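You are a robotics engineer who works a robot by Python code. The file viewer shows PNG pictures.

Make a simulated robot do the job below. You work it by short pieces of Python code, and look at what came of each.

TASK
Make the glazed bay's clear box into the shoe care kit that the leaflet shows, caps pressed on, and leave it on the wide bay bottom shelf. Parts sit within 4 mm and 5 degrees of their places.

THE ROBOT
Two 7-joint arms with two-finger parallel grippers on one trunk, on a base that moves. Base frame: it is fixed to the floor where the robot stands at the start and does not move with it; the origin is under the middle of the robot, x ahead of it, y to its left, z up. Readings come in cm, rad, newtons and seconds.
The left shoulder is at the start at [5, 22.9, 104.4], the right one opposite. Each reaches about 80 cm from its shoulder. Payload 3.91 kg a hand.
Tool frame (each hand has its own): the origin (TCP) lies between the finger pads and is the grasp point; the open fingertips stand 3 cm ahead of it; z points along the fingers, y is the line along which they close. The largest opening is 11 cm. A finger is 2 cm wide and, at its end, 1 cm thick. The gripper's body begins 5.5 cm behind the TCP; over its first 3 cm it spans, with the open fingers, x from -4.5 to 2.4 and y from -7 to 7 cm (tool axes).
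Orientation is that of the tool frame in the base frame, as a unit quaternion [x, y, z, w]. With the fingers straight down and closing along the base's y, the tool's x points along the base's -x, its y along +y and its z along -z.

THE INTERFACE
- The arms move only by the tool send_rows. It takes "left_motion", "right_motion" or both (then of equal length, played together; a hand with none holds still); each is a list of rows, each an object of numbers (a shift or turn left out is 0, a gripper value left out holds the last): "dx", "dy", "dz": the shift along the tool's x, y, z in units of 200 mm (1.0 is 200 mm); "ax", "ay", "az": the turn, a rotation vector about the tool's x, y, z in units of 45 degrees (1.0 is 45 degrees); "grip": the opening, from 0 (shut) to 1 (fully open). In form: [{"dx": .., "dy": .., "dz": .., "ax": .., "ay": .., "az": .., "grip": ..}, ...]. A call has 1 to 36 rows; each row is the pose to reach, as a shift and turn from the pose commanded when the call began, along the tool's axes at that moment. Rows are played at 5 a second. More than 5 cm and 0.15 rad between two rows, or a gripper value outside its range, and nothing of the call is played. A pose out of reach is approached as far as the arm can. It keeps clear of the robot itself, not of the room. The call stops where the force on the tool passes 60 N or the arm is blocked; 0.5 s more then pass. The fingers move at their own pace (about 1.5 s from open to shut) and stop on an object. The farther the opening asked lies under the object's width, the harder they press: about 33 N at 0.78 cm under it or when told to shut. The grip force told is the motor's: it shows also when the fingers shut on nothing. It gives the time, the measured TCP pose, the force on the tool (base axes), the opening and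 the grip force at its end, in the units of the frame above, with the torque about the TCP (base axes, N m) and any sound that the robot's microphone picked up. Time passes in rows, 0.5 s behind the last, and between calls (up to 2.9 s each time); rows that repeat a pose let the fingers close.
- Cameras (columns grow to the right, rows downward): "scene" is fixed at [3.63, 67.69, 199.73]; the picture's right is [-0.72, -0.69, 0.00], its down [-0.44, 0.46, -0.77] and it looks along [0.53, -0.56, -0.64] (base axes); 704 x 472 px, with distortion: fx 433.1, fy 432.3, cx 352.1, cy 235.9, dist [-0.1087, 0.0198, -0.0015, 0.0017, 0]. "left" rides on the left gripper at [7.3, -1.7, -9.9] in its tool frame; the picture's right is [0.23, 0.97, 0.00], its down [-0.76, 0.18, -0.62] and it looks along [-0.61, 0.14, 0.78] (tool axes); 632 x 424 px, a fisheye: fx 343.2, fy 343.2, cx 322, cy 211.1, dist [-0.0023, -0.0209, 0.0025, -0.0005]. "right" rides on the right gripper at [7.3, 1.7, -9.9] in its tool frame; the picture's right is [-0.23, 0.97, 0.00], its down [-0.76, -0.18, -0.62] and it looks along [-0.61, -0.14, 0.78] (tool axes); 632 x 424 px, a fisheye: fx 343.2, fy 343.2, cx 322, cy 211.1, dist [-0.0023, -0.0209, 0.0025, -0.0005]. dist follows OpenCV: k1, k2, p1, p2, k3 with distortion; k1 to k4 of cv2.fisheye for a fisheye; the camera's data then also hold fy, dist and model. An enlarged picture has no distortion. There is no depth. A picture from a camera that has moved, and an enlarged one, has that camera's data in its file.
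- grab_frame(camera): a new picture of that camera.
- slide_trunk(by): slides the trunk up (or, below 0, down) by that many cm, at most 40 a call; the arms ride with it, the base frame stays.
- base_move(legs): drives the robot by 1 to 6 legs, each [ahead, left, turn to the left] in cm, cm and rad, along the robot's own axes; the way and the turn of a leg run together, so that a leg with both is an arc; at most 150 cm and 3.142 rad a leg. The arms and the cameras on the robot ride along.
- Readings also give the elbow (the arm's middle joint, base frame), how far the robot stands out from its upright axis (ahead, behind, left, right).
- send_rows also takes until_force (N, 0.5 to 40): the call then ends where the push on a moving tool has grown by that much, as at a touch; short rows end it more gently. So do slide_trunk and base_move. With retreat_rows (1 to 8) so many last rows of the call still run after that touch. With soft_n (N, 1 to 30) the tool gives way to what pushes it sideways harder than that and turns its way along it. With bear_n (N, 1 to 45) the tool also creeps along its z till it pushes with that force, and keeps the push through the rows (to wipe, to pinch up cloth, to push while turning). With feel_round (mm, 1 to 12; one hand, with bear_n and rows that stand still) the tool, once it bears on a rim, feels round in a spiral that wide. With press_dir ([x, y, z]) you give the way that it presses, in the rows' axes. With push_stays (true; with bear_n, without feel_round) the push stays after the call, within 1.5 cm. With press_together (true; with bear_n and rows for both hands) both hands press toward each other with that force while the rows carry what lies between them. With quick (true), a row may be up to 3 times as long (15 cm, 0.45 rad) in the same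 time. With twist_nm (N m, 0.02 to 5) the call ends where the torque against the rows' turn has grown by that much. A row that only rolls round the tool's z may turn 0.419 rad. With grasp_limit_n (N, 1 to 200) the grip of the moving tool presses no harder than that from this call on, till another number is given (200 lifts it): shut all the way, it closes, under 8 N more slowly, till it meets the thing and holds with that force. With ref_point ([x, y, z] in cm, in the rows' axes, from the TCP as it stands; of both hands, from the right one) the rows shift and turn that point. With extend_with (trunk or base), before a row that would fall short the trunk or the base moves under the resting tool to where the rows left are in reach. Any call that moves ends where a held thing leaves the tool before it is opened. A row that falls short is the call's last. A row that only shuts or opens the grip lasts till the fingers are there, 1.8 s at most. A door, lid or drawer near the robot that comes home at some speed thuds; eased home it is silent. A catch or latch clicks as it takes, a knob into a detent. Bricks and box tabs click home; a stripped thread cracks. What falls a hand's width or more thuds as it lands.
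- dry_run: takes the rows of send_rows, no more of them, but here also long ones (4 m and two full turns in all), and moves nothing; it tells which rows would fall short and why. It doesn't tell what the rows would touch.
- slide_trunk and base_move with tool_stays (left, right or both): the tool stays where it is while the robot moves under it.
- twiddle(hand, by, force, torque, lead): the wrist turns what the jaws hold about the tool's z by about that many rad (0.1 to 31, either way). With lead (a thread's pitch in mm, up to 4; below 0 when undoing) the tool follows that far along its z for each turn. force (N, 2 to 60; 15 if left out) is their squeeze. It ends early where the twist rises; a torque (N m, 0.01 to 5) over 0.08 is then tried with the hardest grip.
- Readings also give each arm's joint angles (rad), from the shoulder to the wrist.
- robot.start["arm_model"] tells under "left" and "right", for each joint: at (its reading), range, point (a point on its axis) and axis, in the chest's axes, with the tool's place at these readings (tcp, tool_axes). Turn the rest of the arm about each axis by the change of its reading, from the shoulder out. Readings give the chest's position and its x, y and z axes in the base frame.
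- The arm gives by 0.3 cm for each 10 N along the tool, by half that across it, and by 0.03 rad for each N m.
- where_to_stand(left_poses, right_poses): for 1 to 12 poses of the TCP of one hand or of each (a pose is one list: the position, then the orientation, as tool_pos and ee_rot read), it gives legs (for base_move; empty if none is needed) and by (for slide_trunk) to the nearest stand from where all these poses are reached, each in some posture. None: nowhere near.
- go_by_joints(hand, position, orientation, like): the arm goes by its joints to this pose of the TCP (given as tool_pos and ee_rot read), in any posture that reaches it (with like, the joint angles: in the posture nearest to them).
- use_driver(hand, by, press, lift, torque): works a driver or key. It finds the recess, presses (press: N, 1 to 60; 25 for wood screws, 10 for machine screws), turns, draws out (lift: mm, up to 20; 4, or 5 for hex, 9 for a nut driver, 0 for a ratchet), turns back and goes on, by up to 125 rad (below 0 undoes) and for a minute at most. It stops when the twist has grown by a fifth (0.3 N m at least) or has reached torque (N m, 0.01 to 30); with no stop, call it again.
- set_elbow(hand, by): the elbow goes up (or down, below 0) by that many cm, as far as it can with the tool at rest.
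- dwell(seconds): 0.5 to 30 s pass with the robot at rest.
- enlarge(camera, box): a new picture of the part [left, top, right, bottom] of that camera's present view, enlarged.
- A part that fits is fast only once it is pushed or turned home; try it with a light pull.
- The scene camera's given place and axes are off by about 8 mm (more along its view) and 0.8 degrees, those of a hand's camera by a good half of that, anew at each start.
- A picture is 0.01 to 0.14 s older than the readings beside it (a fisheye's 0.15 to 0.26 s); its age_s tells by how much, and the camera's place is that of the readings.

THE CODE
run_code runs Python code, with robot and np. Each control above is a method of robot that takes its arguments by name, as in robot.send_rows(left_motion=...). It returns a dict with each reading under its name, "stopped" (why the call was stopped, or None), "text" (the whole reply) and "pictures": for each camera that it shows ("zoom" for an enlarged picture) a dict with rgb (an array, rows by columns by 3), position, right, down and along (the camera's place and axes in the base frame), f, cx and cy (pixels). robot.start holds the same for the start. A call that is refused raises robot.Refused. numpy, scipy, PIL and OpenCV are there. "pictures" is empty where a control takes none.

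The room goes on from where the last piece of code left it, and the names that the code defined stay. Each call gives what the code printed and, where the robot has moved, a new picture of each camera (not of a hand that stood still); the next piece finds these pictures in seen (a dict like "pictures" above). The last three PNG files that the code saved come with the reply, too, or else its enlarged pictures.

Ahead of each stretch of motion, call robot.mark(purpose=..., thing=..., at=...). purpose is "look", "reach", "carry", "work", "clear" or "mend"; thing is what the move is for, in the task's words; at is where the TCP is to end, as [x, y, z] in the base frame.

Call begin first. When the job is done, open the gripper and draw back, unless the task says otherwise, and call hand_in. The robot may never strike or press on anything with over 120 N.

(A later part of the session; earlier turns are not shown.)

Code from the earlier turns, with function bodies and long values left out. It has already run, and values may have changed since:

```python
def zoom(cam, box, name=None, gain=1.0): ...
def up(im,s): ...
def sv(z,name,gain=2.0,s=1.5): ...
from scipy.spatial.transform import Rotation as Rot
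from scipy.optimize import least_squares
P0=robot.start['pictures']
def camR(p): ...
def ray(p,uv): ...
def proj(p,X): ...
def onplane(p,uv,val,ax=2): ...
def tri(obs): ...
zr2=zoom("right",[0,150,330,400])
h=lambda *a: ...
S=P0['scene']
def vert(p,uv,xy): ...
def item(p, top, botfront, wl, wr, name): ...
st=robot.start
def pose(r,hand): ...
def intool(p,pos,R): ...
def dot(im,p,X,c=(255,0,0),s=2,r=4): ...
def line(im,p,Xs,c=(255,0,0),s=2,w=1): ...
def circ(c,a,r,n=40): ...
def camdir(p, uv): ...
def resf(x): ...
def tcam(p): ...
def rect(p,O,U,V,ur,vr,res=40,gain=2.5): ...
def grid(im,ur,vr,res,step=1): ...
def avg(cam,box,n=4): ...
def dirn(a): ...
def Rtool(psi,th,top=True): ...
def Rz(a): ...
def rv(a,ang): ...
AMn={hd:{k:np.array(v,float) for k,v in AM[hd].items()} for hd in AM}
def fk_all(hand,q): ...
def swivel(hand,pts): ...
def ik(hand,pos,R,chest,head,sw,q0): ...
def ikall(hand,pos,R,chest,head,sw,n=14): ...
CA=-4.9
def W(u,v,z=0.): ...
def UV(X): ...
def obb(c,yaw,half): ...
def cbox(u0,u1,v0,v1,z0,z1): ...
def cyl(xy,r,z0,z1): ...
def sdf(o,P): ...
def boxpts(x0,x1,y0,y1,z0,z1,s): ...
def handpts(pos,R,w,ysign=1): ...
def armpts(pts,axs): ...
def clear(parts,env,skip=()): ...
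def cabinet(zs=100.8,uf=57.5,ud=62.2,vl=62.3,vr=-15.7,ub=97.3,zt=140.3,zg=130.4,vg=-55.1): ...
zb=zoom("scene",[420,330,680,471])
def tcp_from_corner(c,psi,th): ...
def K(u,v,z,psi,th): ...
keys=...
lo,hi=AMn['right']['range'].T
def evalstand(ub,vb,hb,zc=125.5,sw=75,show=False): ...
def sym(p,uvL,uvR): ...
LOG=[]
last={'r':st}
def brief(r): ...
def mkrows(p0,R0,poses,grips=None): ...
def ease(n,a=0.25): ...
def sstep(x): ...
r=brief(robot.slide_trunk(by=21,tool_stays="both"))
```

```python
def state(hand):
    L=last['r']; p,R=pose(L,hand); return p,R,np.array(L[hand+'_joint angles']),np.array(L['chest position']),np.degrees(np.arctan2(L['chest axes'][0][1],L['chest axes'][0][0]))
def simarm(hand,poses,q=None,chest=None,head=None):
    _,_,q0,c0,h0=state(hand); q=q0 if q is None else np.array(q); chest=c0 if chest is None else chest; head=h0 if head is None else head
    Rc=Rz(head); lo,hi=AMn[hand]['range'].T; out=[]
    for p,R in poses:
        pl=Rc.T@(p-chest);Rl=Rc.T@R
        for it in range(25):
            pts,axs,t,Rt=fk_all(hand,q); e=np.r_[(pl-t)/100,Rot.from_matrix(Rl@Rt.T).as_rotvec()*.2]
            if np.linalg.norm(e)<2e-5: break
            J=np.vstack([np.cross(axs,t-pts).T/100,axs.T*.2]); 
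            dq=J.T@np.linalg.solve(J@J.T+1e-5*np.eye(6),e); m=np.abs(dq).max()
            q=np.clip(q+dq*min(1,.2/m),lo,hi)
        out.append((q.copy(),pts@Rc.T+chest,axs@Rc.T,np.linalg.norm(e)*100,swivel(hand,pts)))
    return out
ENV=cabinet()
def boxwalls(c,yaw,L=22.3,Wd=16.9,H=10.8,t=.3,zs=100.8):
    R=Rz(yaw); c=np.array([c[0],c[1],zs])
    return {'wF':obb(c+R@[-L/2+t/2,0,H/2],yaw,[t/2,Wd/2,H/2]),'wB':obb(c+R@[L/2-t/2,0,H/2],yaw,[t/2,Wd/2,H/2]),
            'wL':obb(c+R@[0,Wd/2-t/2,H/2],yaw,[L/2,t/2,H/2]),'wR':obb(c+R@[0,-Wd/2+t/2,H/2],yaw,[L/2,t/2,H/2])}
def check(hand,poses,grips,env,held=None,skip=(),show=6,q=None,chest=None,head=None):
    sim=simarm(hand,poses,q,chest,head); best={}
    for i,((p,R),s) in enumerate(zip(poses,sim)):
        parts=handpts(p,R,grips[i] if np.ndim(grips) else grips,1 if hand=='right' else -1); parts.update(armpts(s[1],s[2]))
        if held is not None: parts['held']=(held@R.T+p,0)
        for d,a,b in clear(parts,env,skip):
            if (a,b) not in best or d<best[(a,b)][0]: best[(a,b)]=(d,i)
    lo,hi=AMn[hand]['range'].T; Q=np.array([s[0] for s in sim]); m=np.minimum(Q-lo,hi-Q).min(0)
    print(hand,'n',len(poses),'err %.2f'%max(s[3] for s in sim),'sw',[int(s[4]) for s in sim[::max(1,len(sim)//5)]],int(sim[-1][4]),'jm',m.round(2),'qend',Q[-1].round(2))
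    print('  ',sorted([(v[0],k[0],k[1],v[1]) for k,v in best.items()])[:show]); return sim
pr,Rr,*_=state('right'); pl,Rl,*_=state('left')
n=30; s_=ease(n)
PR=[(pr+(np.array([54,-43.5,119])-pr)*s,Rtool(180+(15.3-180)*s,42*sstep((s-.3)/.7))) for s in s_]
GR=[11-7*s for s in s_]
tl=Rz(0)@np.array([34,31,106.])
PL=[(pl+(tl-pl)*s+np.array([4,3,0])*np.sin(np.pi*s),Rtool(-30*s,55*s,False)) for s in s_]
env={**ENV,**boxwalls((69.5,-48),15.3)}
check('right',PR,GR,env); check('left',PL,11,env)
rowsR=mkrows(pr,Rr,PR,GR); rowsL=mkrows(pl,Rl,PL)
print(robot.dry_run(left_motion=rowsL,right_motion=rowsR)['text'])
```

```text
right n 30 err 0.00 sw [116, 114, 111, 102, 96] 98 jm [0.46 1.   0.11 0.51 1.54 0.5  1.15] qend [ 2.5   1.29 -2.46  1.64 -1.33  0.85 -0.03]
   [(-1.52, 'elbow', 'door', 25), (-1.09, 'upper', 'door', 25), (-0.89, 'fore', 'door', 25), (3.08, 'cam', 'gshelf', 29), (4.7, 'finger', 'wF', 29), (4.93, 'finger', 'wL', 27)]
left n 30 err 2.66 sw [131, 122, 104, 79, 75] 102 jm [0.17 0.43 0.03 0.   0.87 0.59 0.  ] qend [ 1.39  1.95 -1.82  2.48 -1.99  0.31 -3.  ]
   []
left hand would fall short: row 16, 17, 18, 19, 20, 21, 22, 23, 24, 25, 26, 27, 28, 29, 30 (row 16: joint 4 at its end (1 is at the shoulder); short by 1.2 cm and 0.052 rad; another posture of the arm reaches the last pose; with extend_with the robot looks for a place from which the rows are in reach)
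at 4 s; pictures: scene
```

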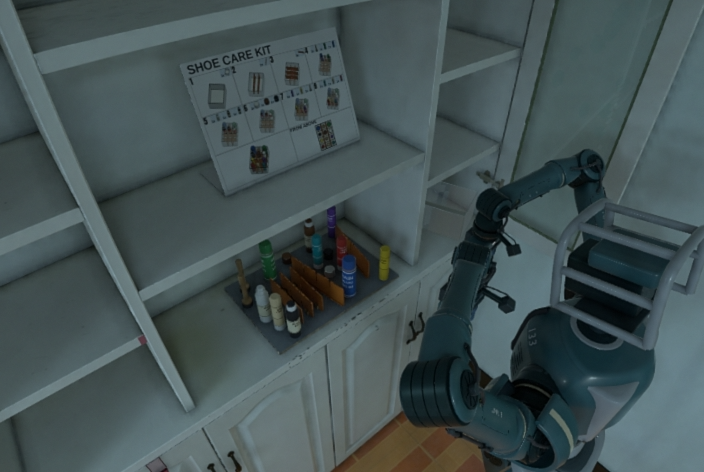

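```python
print(UV(onplane(zr2,[h(640,192),h(458,0),h(678,235)],101.0)))
print(UV(onplane(S,[h(1176,536),h(1080,470)],101.0)))
print('wall', UV(onplane(P0['right'],[h(395,165),h(358,0)],8)), UV(onplane(zb,[h(295,300),h(380,372),h(985,860)],8)))
def jointpath(hand,q1,n=30):
    _,_,q0,chest,head=state(hand); Rc=Rz(head); out=[]
    for s in np.linspace(0,1,n):
        pts,axs,t,R=fk_all(hand,q0+(q1-q0)*s); out.append((Rc@t+chest,Rc@R,pts@Rc.T+chest,axs@Rc.T))
    return out
def checkj(hand,q1,env,w=11):
    best={}
    J=jointpath(hand,q1)
    for i,(p,R,pts,axs) in enumerate(J):
        parts=handpts(p,R,w); parts.update(armpts(pts,axs))
        for d,a,b in clear(parts,env):
            if (a,b) not in best or d<best[(a,b)][0]: best[(a,b)]=(d,i)
    print(sorted([(v[0],k[0],k[1],v[1]) for k,v in best.items()])[:6]); 
    for j in J[::6]+J[-1:]: print('   tcp',j[0].round(1),'elb',j[2][3].round(1),'wr',j[2][5].round(1))
_,_,qr,chest,hd_=state('right'); _,_,ql,_,_=state('left')
for sw in (45,60):
    q1,e,pts,axs,s=ik('right',[54,-43.5,119],Rtool(15.3,42),chest,hd_,sw,np.array([1.2,.8,-.8,1.5,-1.9,1.1,0])); print(sw,q1,e); checkj('right',q1,env)
for tgt,ps in (([34,31,104.],-32),([37,31,106.],-35)):
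  for q,e in ikall('left',tgt,Rtool(ps,55,False),chest,hd_,40): print(tgt,q,e)
```

```text
[[ 52.503 -52.943 101.   ]
 [ 34.653 -52.343 101.   ]
 [ 58.132 -53.392 101.   ]]
[[ 21.529 -59.08  101.   ]
 [ 41.923 -62.444 101.   ]]
wall [[ 55.864 -59.88    8.   ]
 [ 21.516 -58.389   8.   ]] [[ 48.341 -64.242   8.   ]
 [ 37.629 -63.74    8.   ]
 [-22.775 -62.823   8.   ]]
45 [ 0.768  1.014 -0.131  1.643 -1.954  1.528 -0.076] 5.1408000781618746e-12
[(0.83, 'finger', 'divR', 20), (1.32, 'elbow', 'door', 29), (2.07, 'finger', 'gshelf', 21), (2.45, 'upper', 'door', 29), (2.65, 'fore', 'door', 29), (2.81, 'body', 'gshelf', 24)]
   tcp [ 33.7 -10.4 124.3] elb [ 23.9 -38.7 144.3] wr [ 33.8 -10.3 143.3]
   tcp [ 38.4  -8.3 125.8] elb [ 27.5 -40.9 137. ] wr [ 36.6 -13.1 144.1]
   tcp [ 44.5 -10.8 127.2] elb [ 28.2 -43.2 129.5] wr [ 40.2 -19.4 143.6]
   tcp [ 50.8 -18.6 126.4] elb [ 26.3 -45.4 122.6] wr [ 43.1 -28.3 140.8]
   tcp [ 54.6 -31.1 122.9] elb [ 22.3 -47.5 117.4] wr [ 43.7 -38.5 136.6]
   tcp [ 54.  -43.5 119. ] elb [ 18.  -49.1 114.7] wr [ 41.7 -46.9 133.1]
60 [ 0.881  1.196 -0.415  1.643 -1.786  1.342 -0.018] 1.1845161687850764e-11
[(-0.86, 'elbow', 'door', 29), (-0.12, 'upper', 'door', 29), (0.08, 'fore', 'door', 29), (1.17, 'finger', 'divR', 20), (2.99, 'cam', 'gshelf', 28), (3.16, 'finger', 'gshelf', 21)]
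   tcp [ 33.7 -10.4 124.3] elb [ 23.9 -38.7 144.3] wr [ 33.8 -10.3 143.3]
   tcp [ 38.7  -9.2 125.2] elb [ 26.6 -41.9 137.1] wr [ 37.3 -14.5 143.4]
   tcp [ 44.8 -12.5 125.7] elb [ 26.6 -44.8 130.1] wr [ 41.1 -21.4 142. ]
   tcp [ 50.7 -20.4 124.3] elb [ 24.  -47.5 124.2] wr [ 43.6 -30.1 139. ]
   tcp [ 54.1 -32.2 121.3] elb [ 19.7 -49.8 120.3] wr [ 43.6 -39.5 135.4]
   tcp [ 54.  -43.5 119. ] elb [ 15.6 -51.4 119. ] wr [ 41.7 -46.9 133.1]
[34, 31, 104.0] [-0.454  0.467  0.625  2.432 -1.911  1.283  2.656] [ -5.382  37.895 100.175]
[37, 31, 106.0] [-0.315  0.588  0.559  2.359 -1.873  1.311  2.714] [ -1.121  40.971 100.794]
[37, 31, 106.0] [-0.315  0.587  0.558  2.359  1.269 -1.311 -0.428] [ -1.131  40.964 100.791]
at 4 s; pictures: none, as the robot has not moved
```

```python
ENV['door']=cbox(15,62,-57,-52.5,100,220)
robot.mark(purpose="reach",thing="clear box in the glazed bay",at=[67.2,-39.9,111.0])
r=brief(robot.base_move(legs=[[8,13,-0.0855]])); print(r['robot x, y, heading'],r['chest position'],r['chest axes'],r['stands out'])
_,_,ql,chest,hd_=state('left')
ptl=np.array([chest[0],chest[1],0])+Rz(hd_)@[35,31,107]; Rtl=Rtool(-35+hd_,52,False)
q1,e,pts,axs,s=ik('left',ptl,Rtl,chest,hd_,40,np.array([-0.315,0.587,0.558,2.359,1.269,-1.311,-0.428])); print(q1,e)
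checkj('left',q1,ENV)
q1b,e,pts,axs,s=ik('left',ptl,Rtl,chest,hd_,70,np.array([0.3,1,-.5,2.359,1.269,-1.311,-0.428])); print(q1b,e)
checkj('left',q1b,ENV)
```

```text
t 5.4 stop:None
  right [41.34, -0.39, 124.33] [0.044, 0.999, -0.001, -0.001] F [0.2, -0.9, 0.5] T [-0.02, -0.01, 0.0] w 11.0 g 0.0 elbow [28.71, -27.98, 144.3] sw 117 q [2.384, 0.597, -1.855, 2.007, -0.888, 1.497, -1.854]
[8.31, 12.82, -0.088] [8.75, 12.88, 125.36] [[0.996, -0.0888, -0.001], [0.0888, 0.996, -0.0016], [0.0011, 0.0015, 1.0]] [38.3, 29.5, 46.8, 45.0]
[-0.333  0.594  0.621  2.421  1.285 -1.399 -0.378] 5.795983957990579e-14
[(5.33, 'finger', 'upper', 22)]
   tcp [ 35.9  22.6 127.7] elb [ 26.9  51.2 149.6] wr [ 35.9  22.7 146.7]
   tcp [ 24.9   8.3 132.1] elb [ 39.1  49.7 139.9] wr [ 36.2  19.9 142. ]
   tcp [ 30.    8.4 146.8] elb [ 43.4  49.4 124.7] wr [ 38.7  23.5 139.1]
   tcp [ 49.2  18.5 144.7] elb [ 37.9  50.4 109.8] wr [ 42.3  31.8 132.9]
   tcp [ 56.7  31.3 123.6] elb [ 24.5  52.3 100.9] wr [ 41.2  42.2 123.8]
   tcp [ 46.4  40.6 107. ] elb [ 10.8  54.1 101.2] wr [ 34.9  50.3 118.7]
[-0.756  0.978  0.721  2.421  1.405 -0.915 -0.258] 4.386139766327859e-14
[]
   tcp [ 35.9  22.6 127.7] elb [ 26.9  51.2 149.6] wr [ 35.9  22.7 146.7]
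   tcp [ 26.1  10.8 131.8] elb [ 39.2  51.8 137.3] wr [ 38.4  21.9 141. ]
   tcp [ 33.6  12.5 143.7] elb [ 40.4  53.7 121. ] wr [ 42.   27.4 135.4]
   tcp [ 50.7  22.8 138.4] elb [ 31.   56.8 109. ] wr [ 43.5  36.3 127.1]
   tcp [ 55.1  34.1 119.8] elb [ 17.3  60.1 106.8] wr [ 39.7  45.2 120.2]
   tcp [ 46.4  40.6 107. ] elb [  8.1  62.5 112.5] wr [ 34.9  50.3 118.7]
at 5 s; pictures: scene, right, left
```

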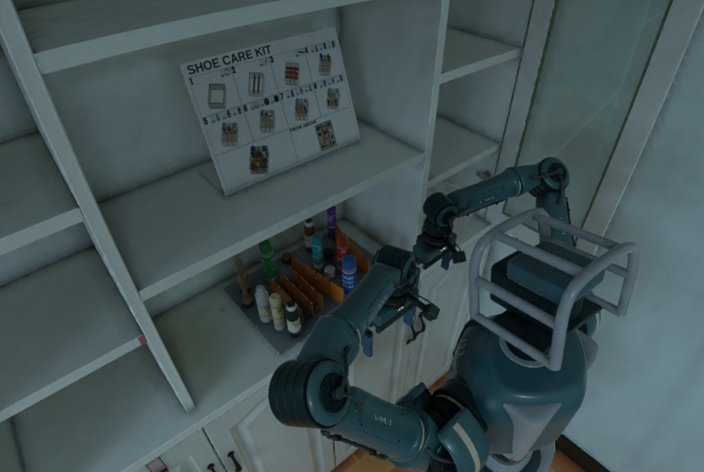

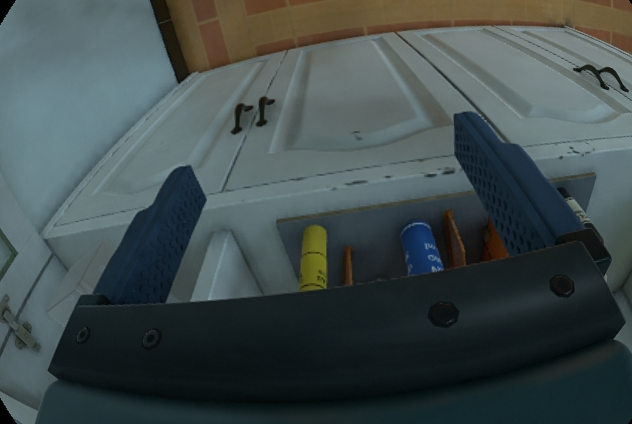

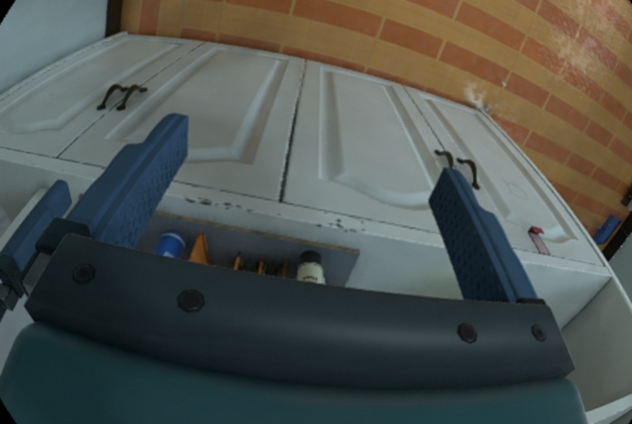

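```python
FR=[]   # frames for calibration: dict(pic, pos, R, w)
def snap(box=None,name=None,gain=2.2,s=2,cam='right'):
    r=robot.enlarge(camera=cam,box=box) if box is not None else robot.grab_frame(camera=cam)
    z=r['pictures']['zoom' if box is not None else cam]
    if name: sv(z,name,gain,s)
    return z
VIEW={'v0':P0['right'],'v1':seen['right']}
pr,Rr,qr,chest,hd_=state('right'); pl,Rl,*_=state('left')
n=30; s_=ease(n)
ps0=180+hd_
PR=[(pr+(np.array([54,-43.5,119])-pr)*s+np.array([-5,0,0])*np.sin(np.pi*s),Rtool(ps0+(15.3-ps0)*s,42*sstep((s-.3)/.7))) for s in s_]
GR=[11-7*s for s in s_]
tl=np.array([chest[0],chest[1],0])+Rz(hd_)@[37,35,106]
PL=[(pl+(tl-pl)*s+Rz(hd_)@np.array([3,2,0])*np.sin(np.pi*s),Rtool(hd_-8*s,45*s**1.5,False)) for s in s_]; GL=[11-10.5*s for s in s_]
env={**ENV,**boxwalls((69.5,-48),15.3)}
check('right',PR,GR,env); check('left',PL,GL,env)
rowsR=mkrows(pr,Rr,PR,GR); rowsL=mkrows(pl,Rl,PL,GL)
print(robot.dry_run(left_motion=rowsL,right_motion=rowsR)['text'])
```

```text
right n 30 err 0.00 sw [116, 112, 100, 87, 82] 86 jm [0.38 1.   0.2  0.41 1.65 0.37 1.16] qend [ 2.52  1.48 -2.36  1.47 -1.21  1.06 -0.44]
   [(3.08, 'cam', 'gshelf', 29), (4.56, 'body', 'door', 29), (4.7, 'finger', 'wF', 29), (4.92, 'finger', 'wL', 27), (5.88, 'fore', 'door', 29), (6.08, 'flange', 'door', 29)]
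left n 30 err 0.00 sw [131, 122, 110, 96, 75] 70 jm [0.17 0.48 0.   0.03 0.62 0.6  0.31] qend [ 2.49  2.09 -2.54  2.46 -2.24  1.09 -2.69]
   []
every row is in reach
at 5 s; pictures: scene
```

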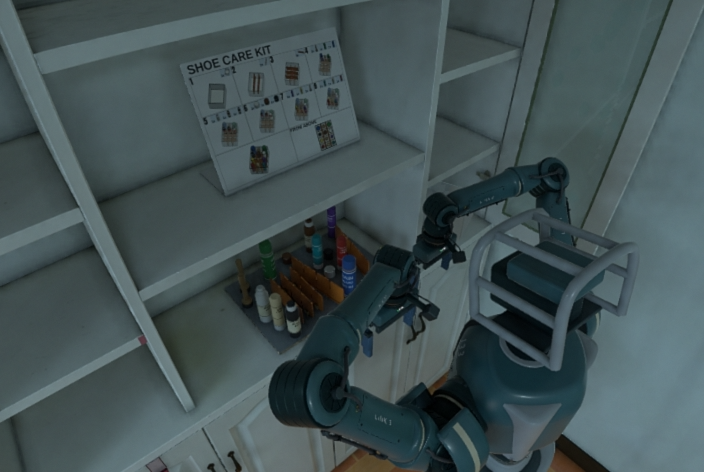

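```python
VIEW['v1a']=snap([190,170,350,330]); VIEW['v1b']=snap([340,130,500,290]); VIEW['v1c']=snap([490,110,630,250]); VIEW['v1d']=snap([0,210,140,370]); VIEW['v1e']=snap([190,60,330,200])
VIEW['s1']=zoom('scene',[400,190,490,300]); VIEW['s1st']=dict(last['r'])
CMD={}
def send(hand_poses,grips=None,left=None,lgrips=None,ref=None,**kw):
    p0,R0=ref if ref is not None else CMD.get('right',state('right')[:2])
    a={'right_motion':mkrows(p0,R0,hand_poses,grips)}
    if left is not None: a['left_motion']=mkrows(*state('left')[:2],left,lgrips)
    r=robot.send_rows(**a,**kw); brief(r)
    if r['stopped'] is None and not any(k in kw for k in('bear_n','soft_n')): CMD['right']=(np.array(hand_poses[-1][0]),hand_poses[-1][1])
    else: CMD.pop('right',None)
    p,R=state('right')[:2]; print('  off aim',(p-hand_poses[-1][0]).round(2),np.degrees(Rot.from_matrix(R@hand_poses[-1][1].T).as_rotvec()).round(2))
    return r
robot.mark(purpose="reach",thing="clear box in the glazed bay",at=[67.2,-39.9,111.0])
r=send(PR,GR,PL,GL); print(r['left_tool_pos'],r['left_joint angles'],r['chest position'],r['stands out'])
```

```text
t 12.0 stop:None
  right [53.72, -43.79, 118.9] [0.925, 0.125, 0.356, -0.049] F [0.1, 1.0, -0.3] T [-0.01, 0.02, -0.03] w 4.0 g 0.0 elbow [12.63, -41.46, 127.07] sw 84 q [2.335, 1.492, -2.149, 1.468, -1.237, 1.086, -0.44]
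  >> left joints allow a turn about the tool's z of: [0.524, -5.76]
  >> right joints allow a turn about the tool's z of: [3.316, -2.443]
  off aim [-0.28 -0.29 -0.1 ] [ 0.12 -0.08  0.13]
[48.51, 44.41, 106.08] [1.936, 1.873, -2.133, 2.464, -2.262, 0.852, -2.466] [8.51, 12.76, 125.04] [53.6, 29.5, 59.8, 61.4]
at 12 s; pictures: scene, right, left, 045_zoom.png, 046_zoom.png, 047_zoom.png
```

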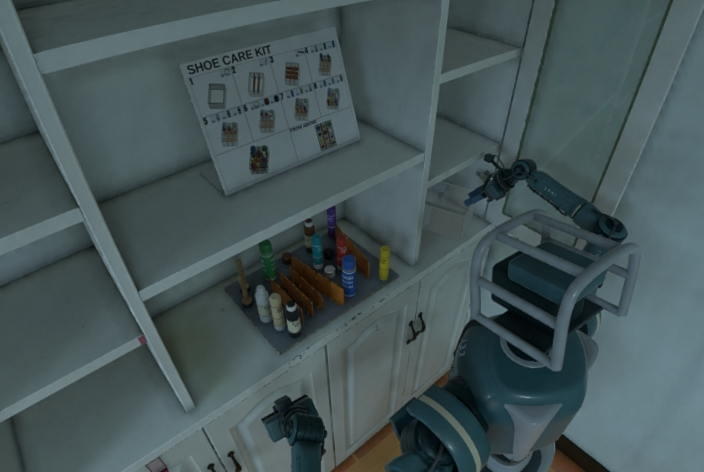

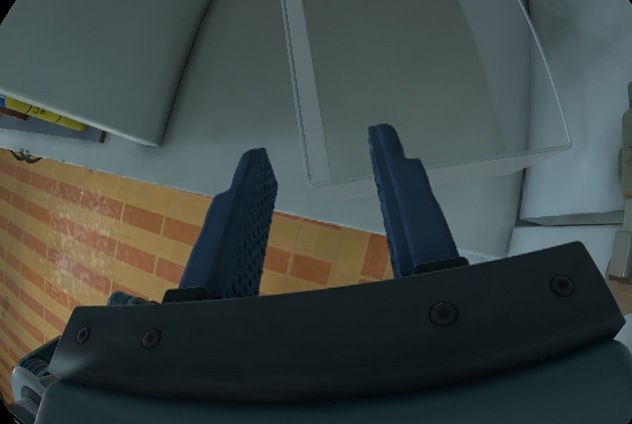

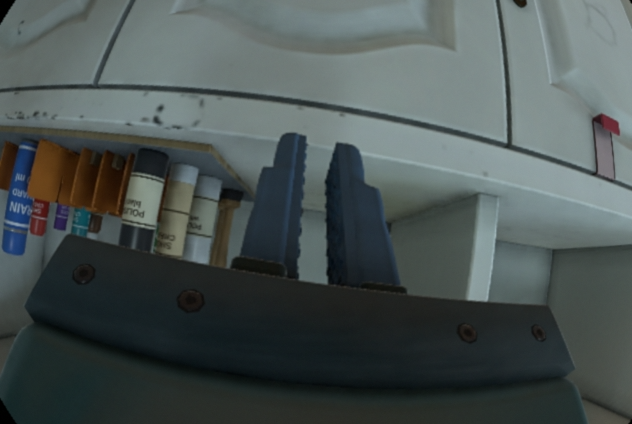

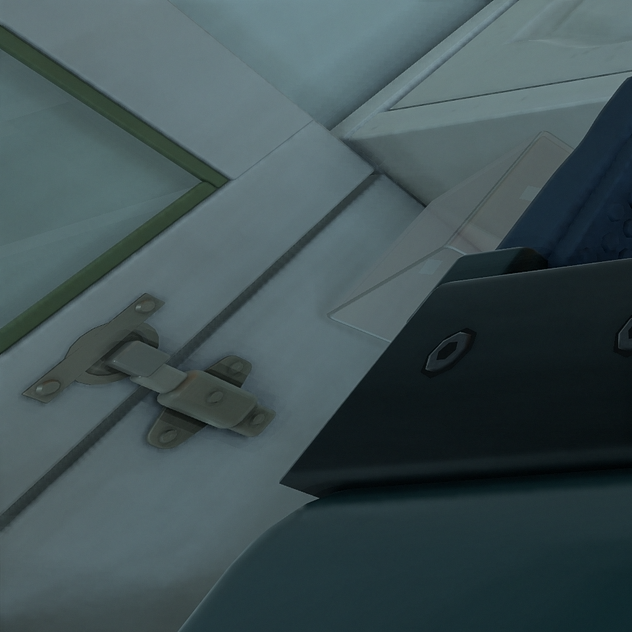

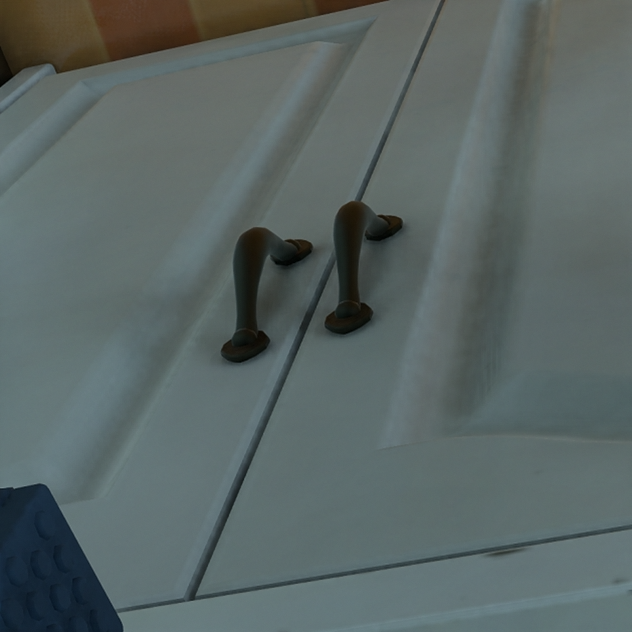

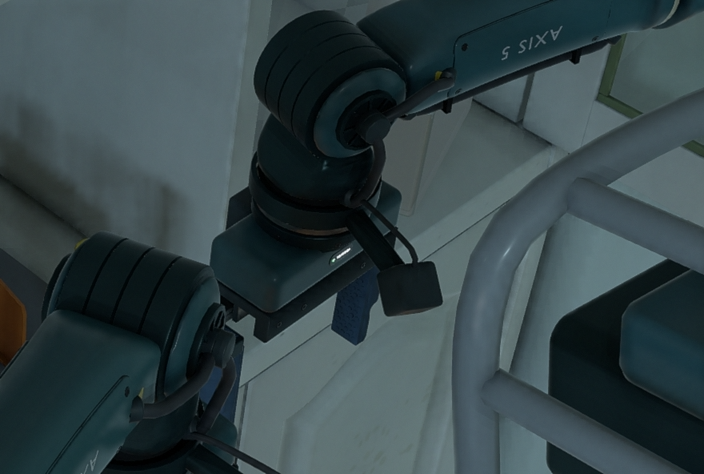

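```python
VIEW['v2']=seen['right']; VIEW['l2']=seen['left']
VIEW['v2a']=snap([220,0,440,220],'a.png',2.4)
VIEW['v2b']=snap([450,60,630,240],'b.png',2.4)
VIEW['s2']=zoom('scene',[420,140,540,235]); sv(VIEW['s2'],'c.png',2.4,2); VIEW['s2st']=dict(last['r'])
VIEW['v2c']=snap([0,50,190,240])
```

```text
at 12 s; pictures: a.png, b.png, c.png
```

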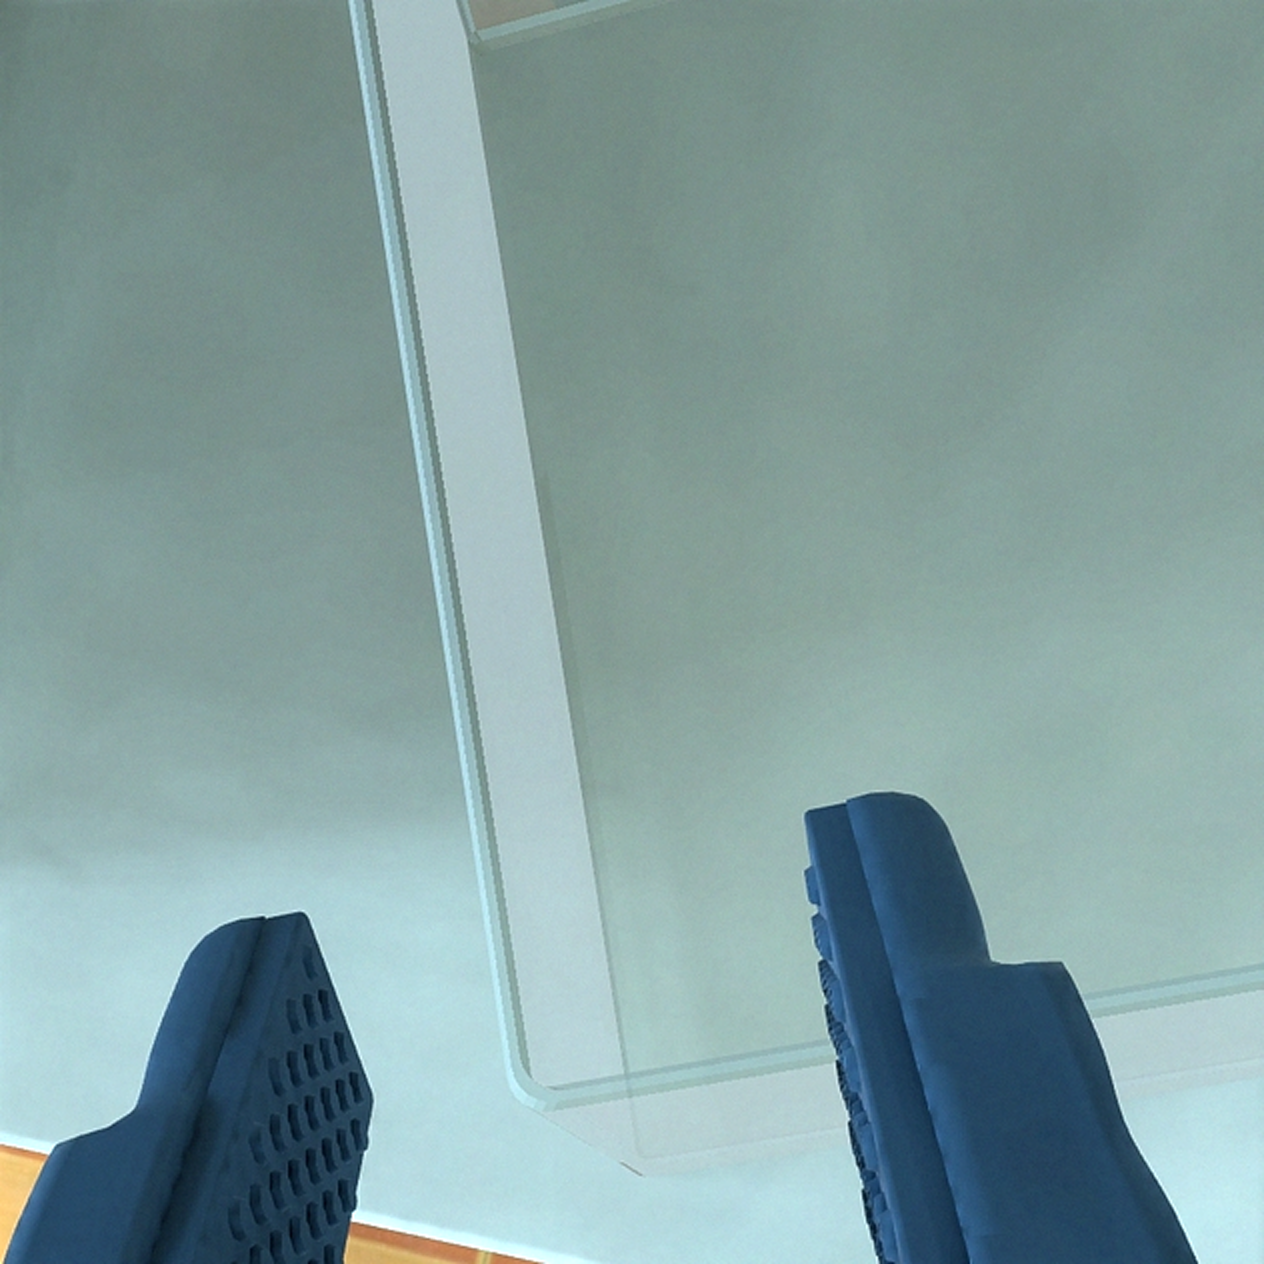

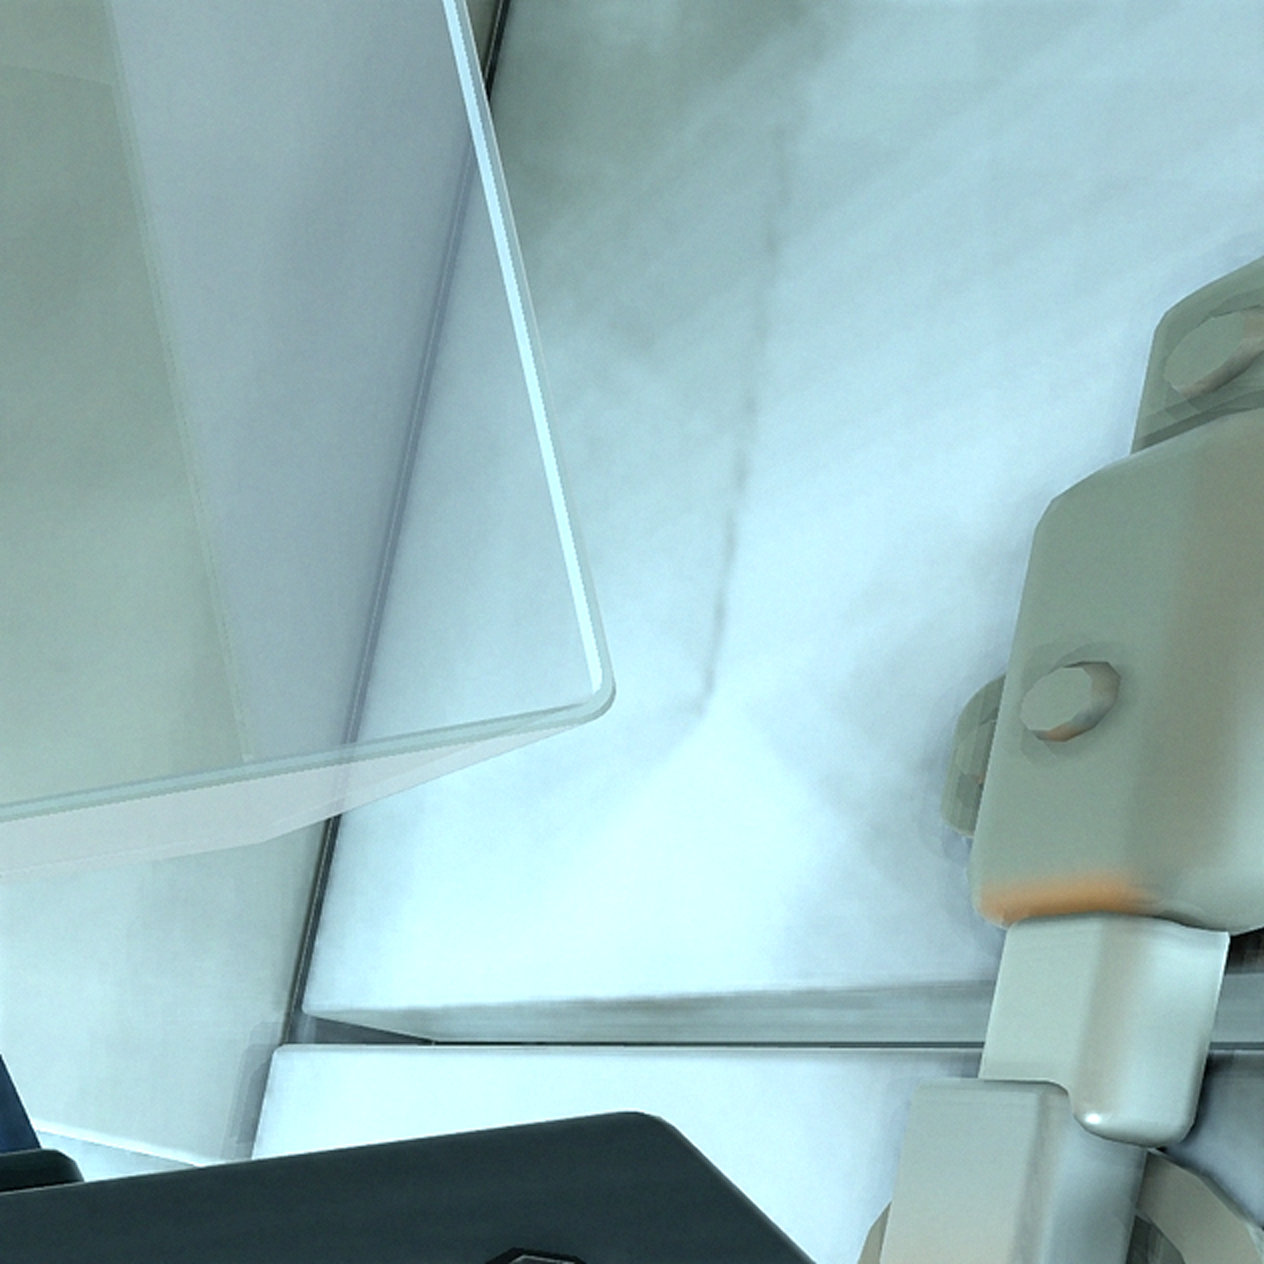

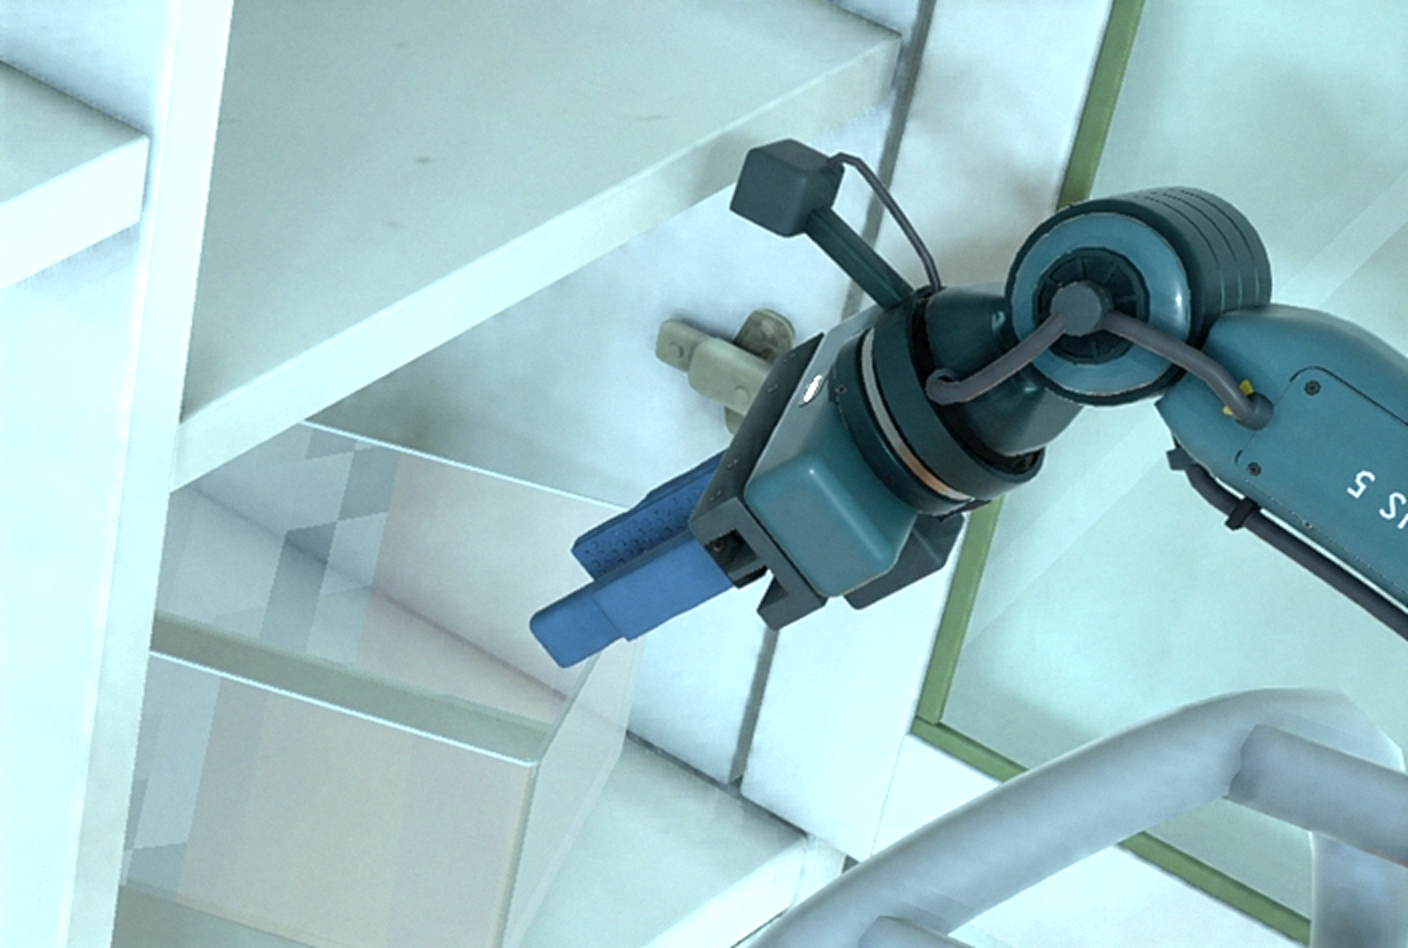

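```python
sv(VIEW['v2c'],'a.png',2.4,2); sv(VIEW['v1a'],'b.png',2.4,2); sv(VIEW['v1d'],'c.png',2.4,2)
```

```text
at 12 s; pictures: a.png, b.png, c.png
```

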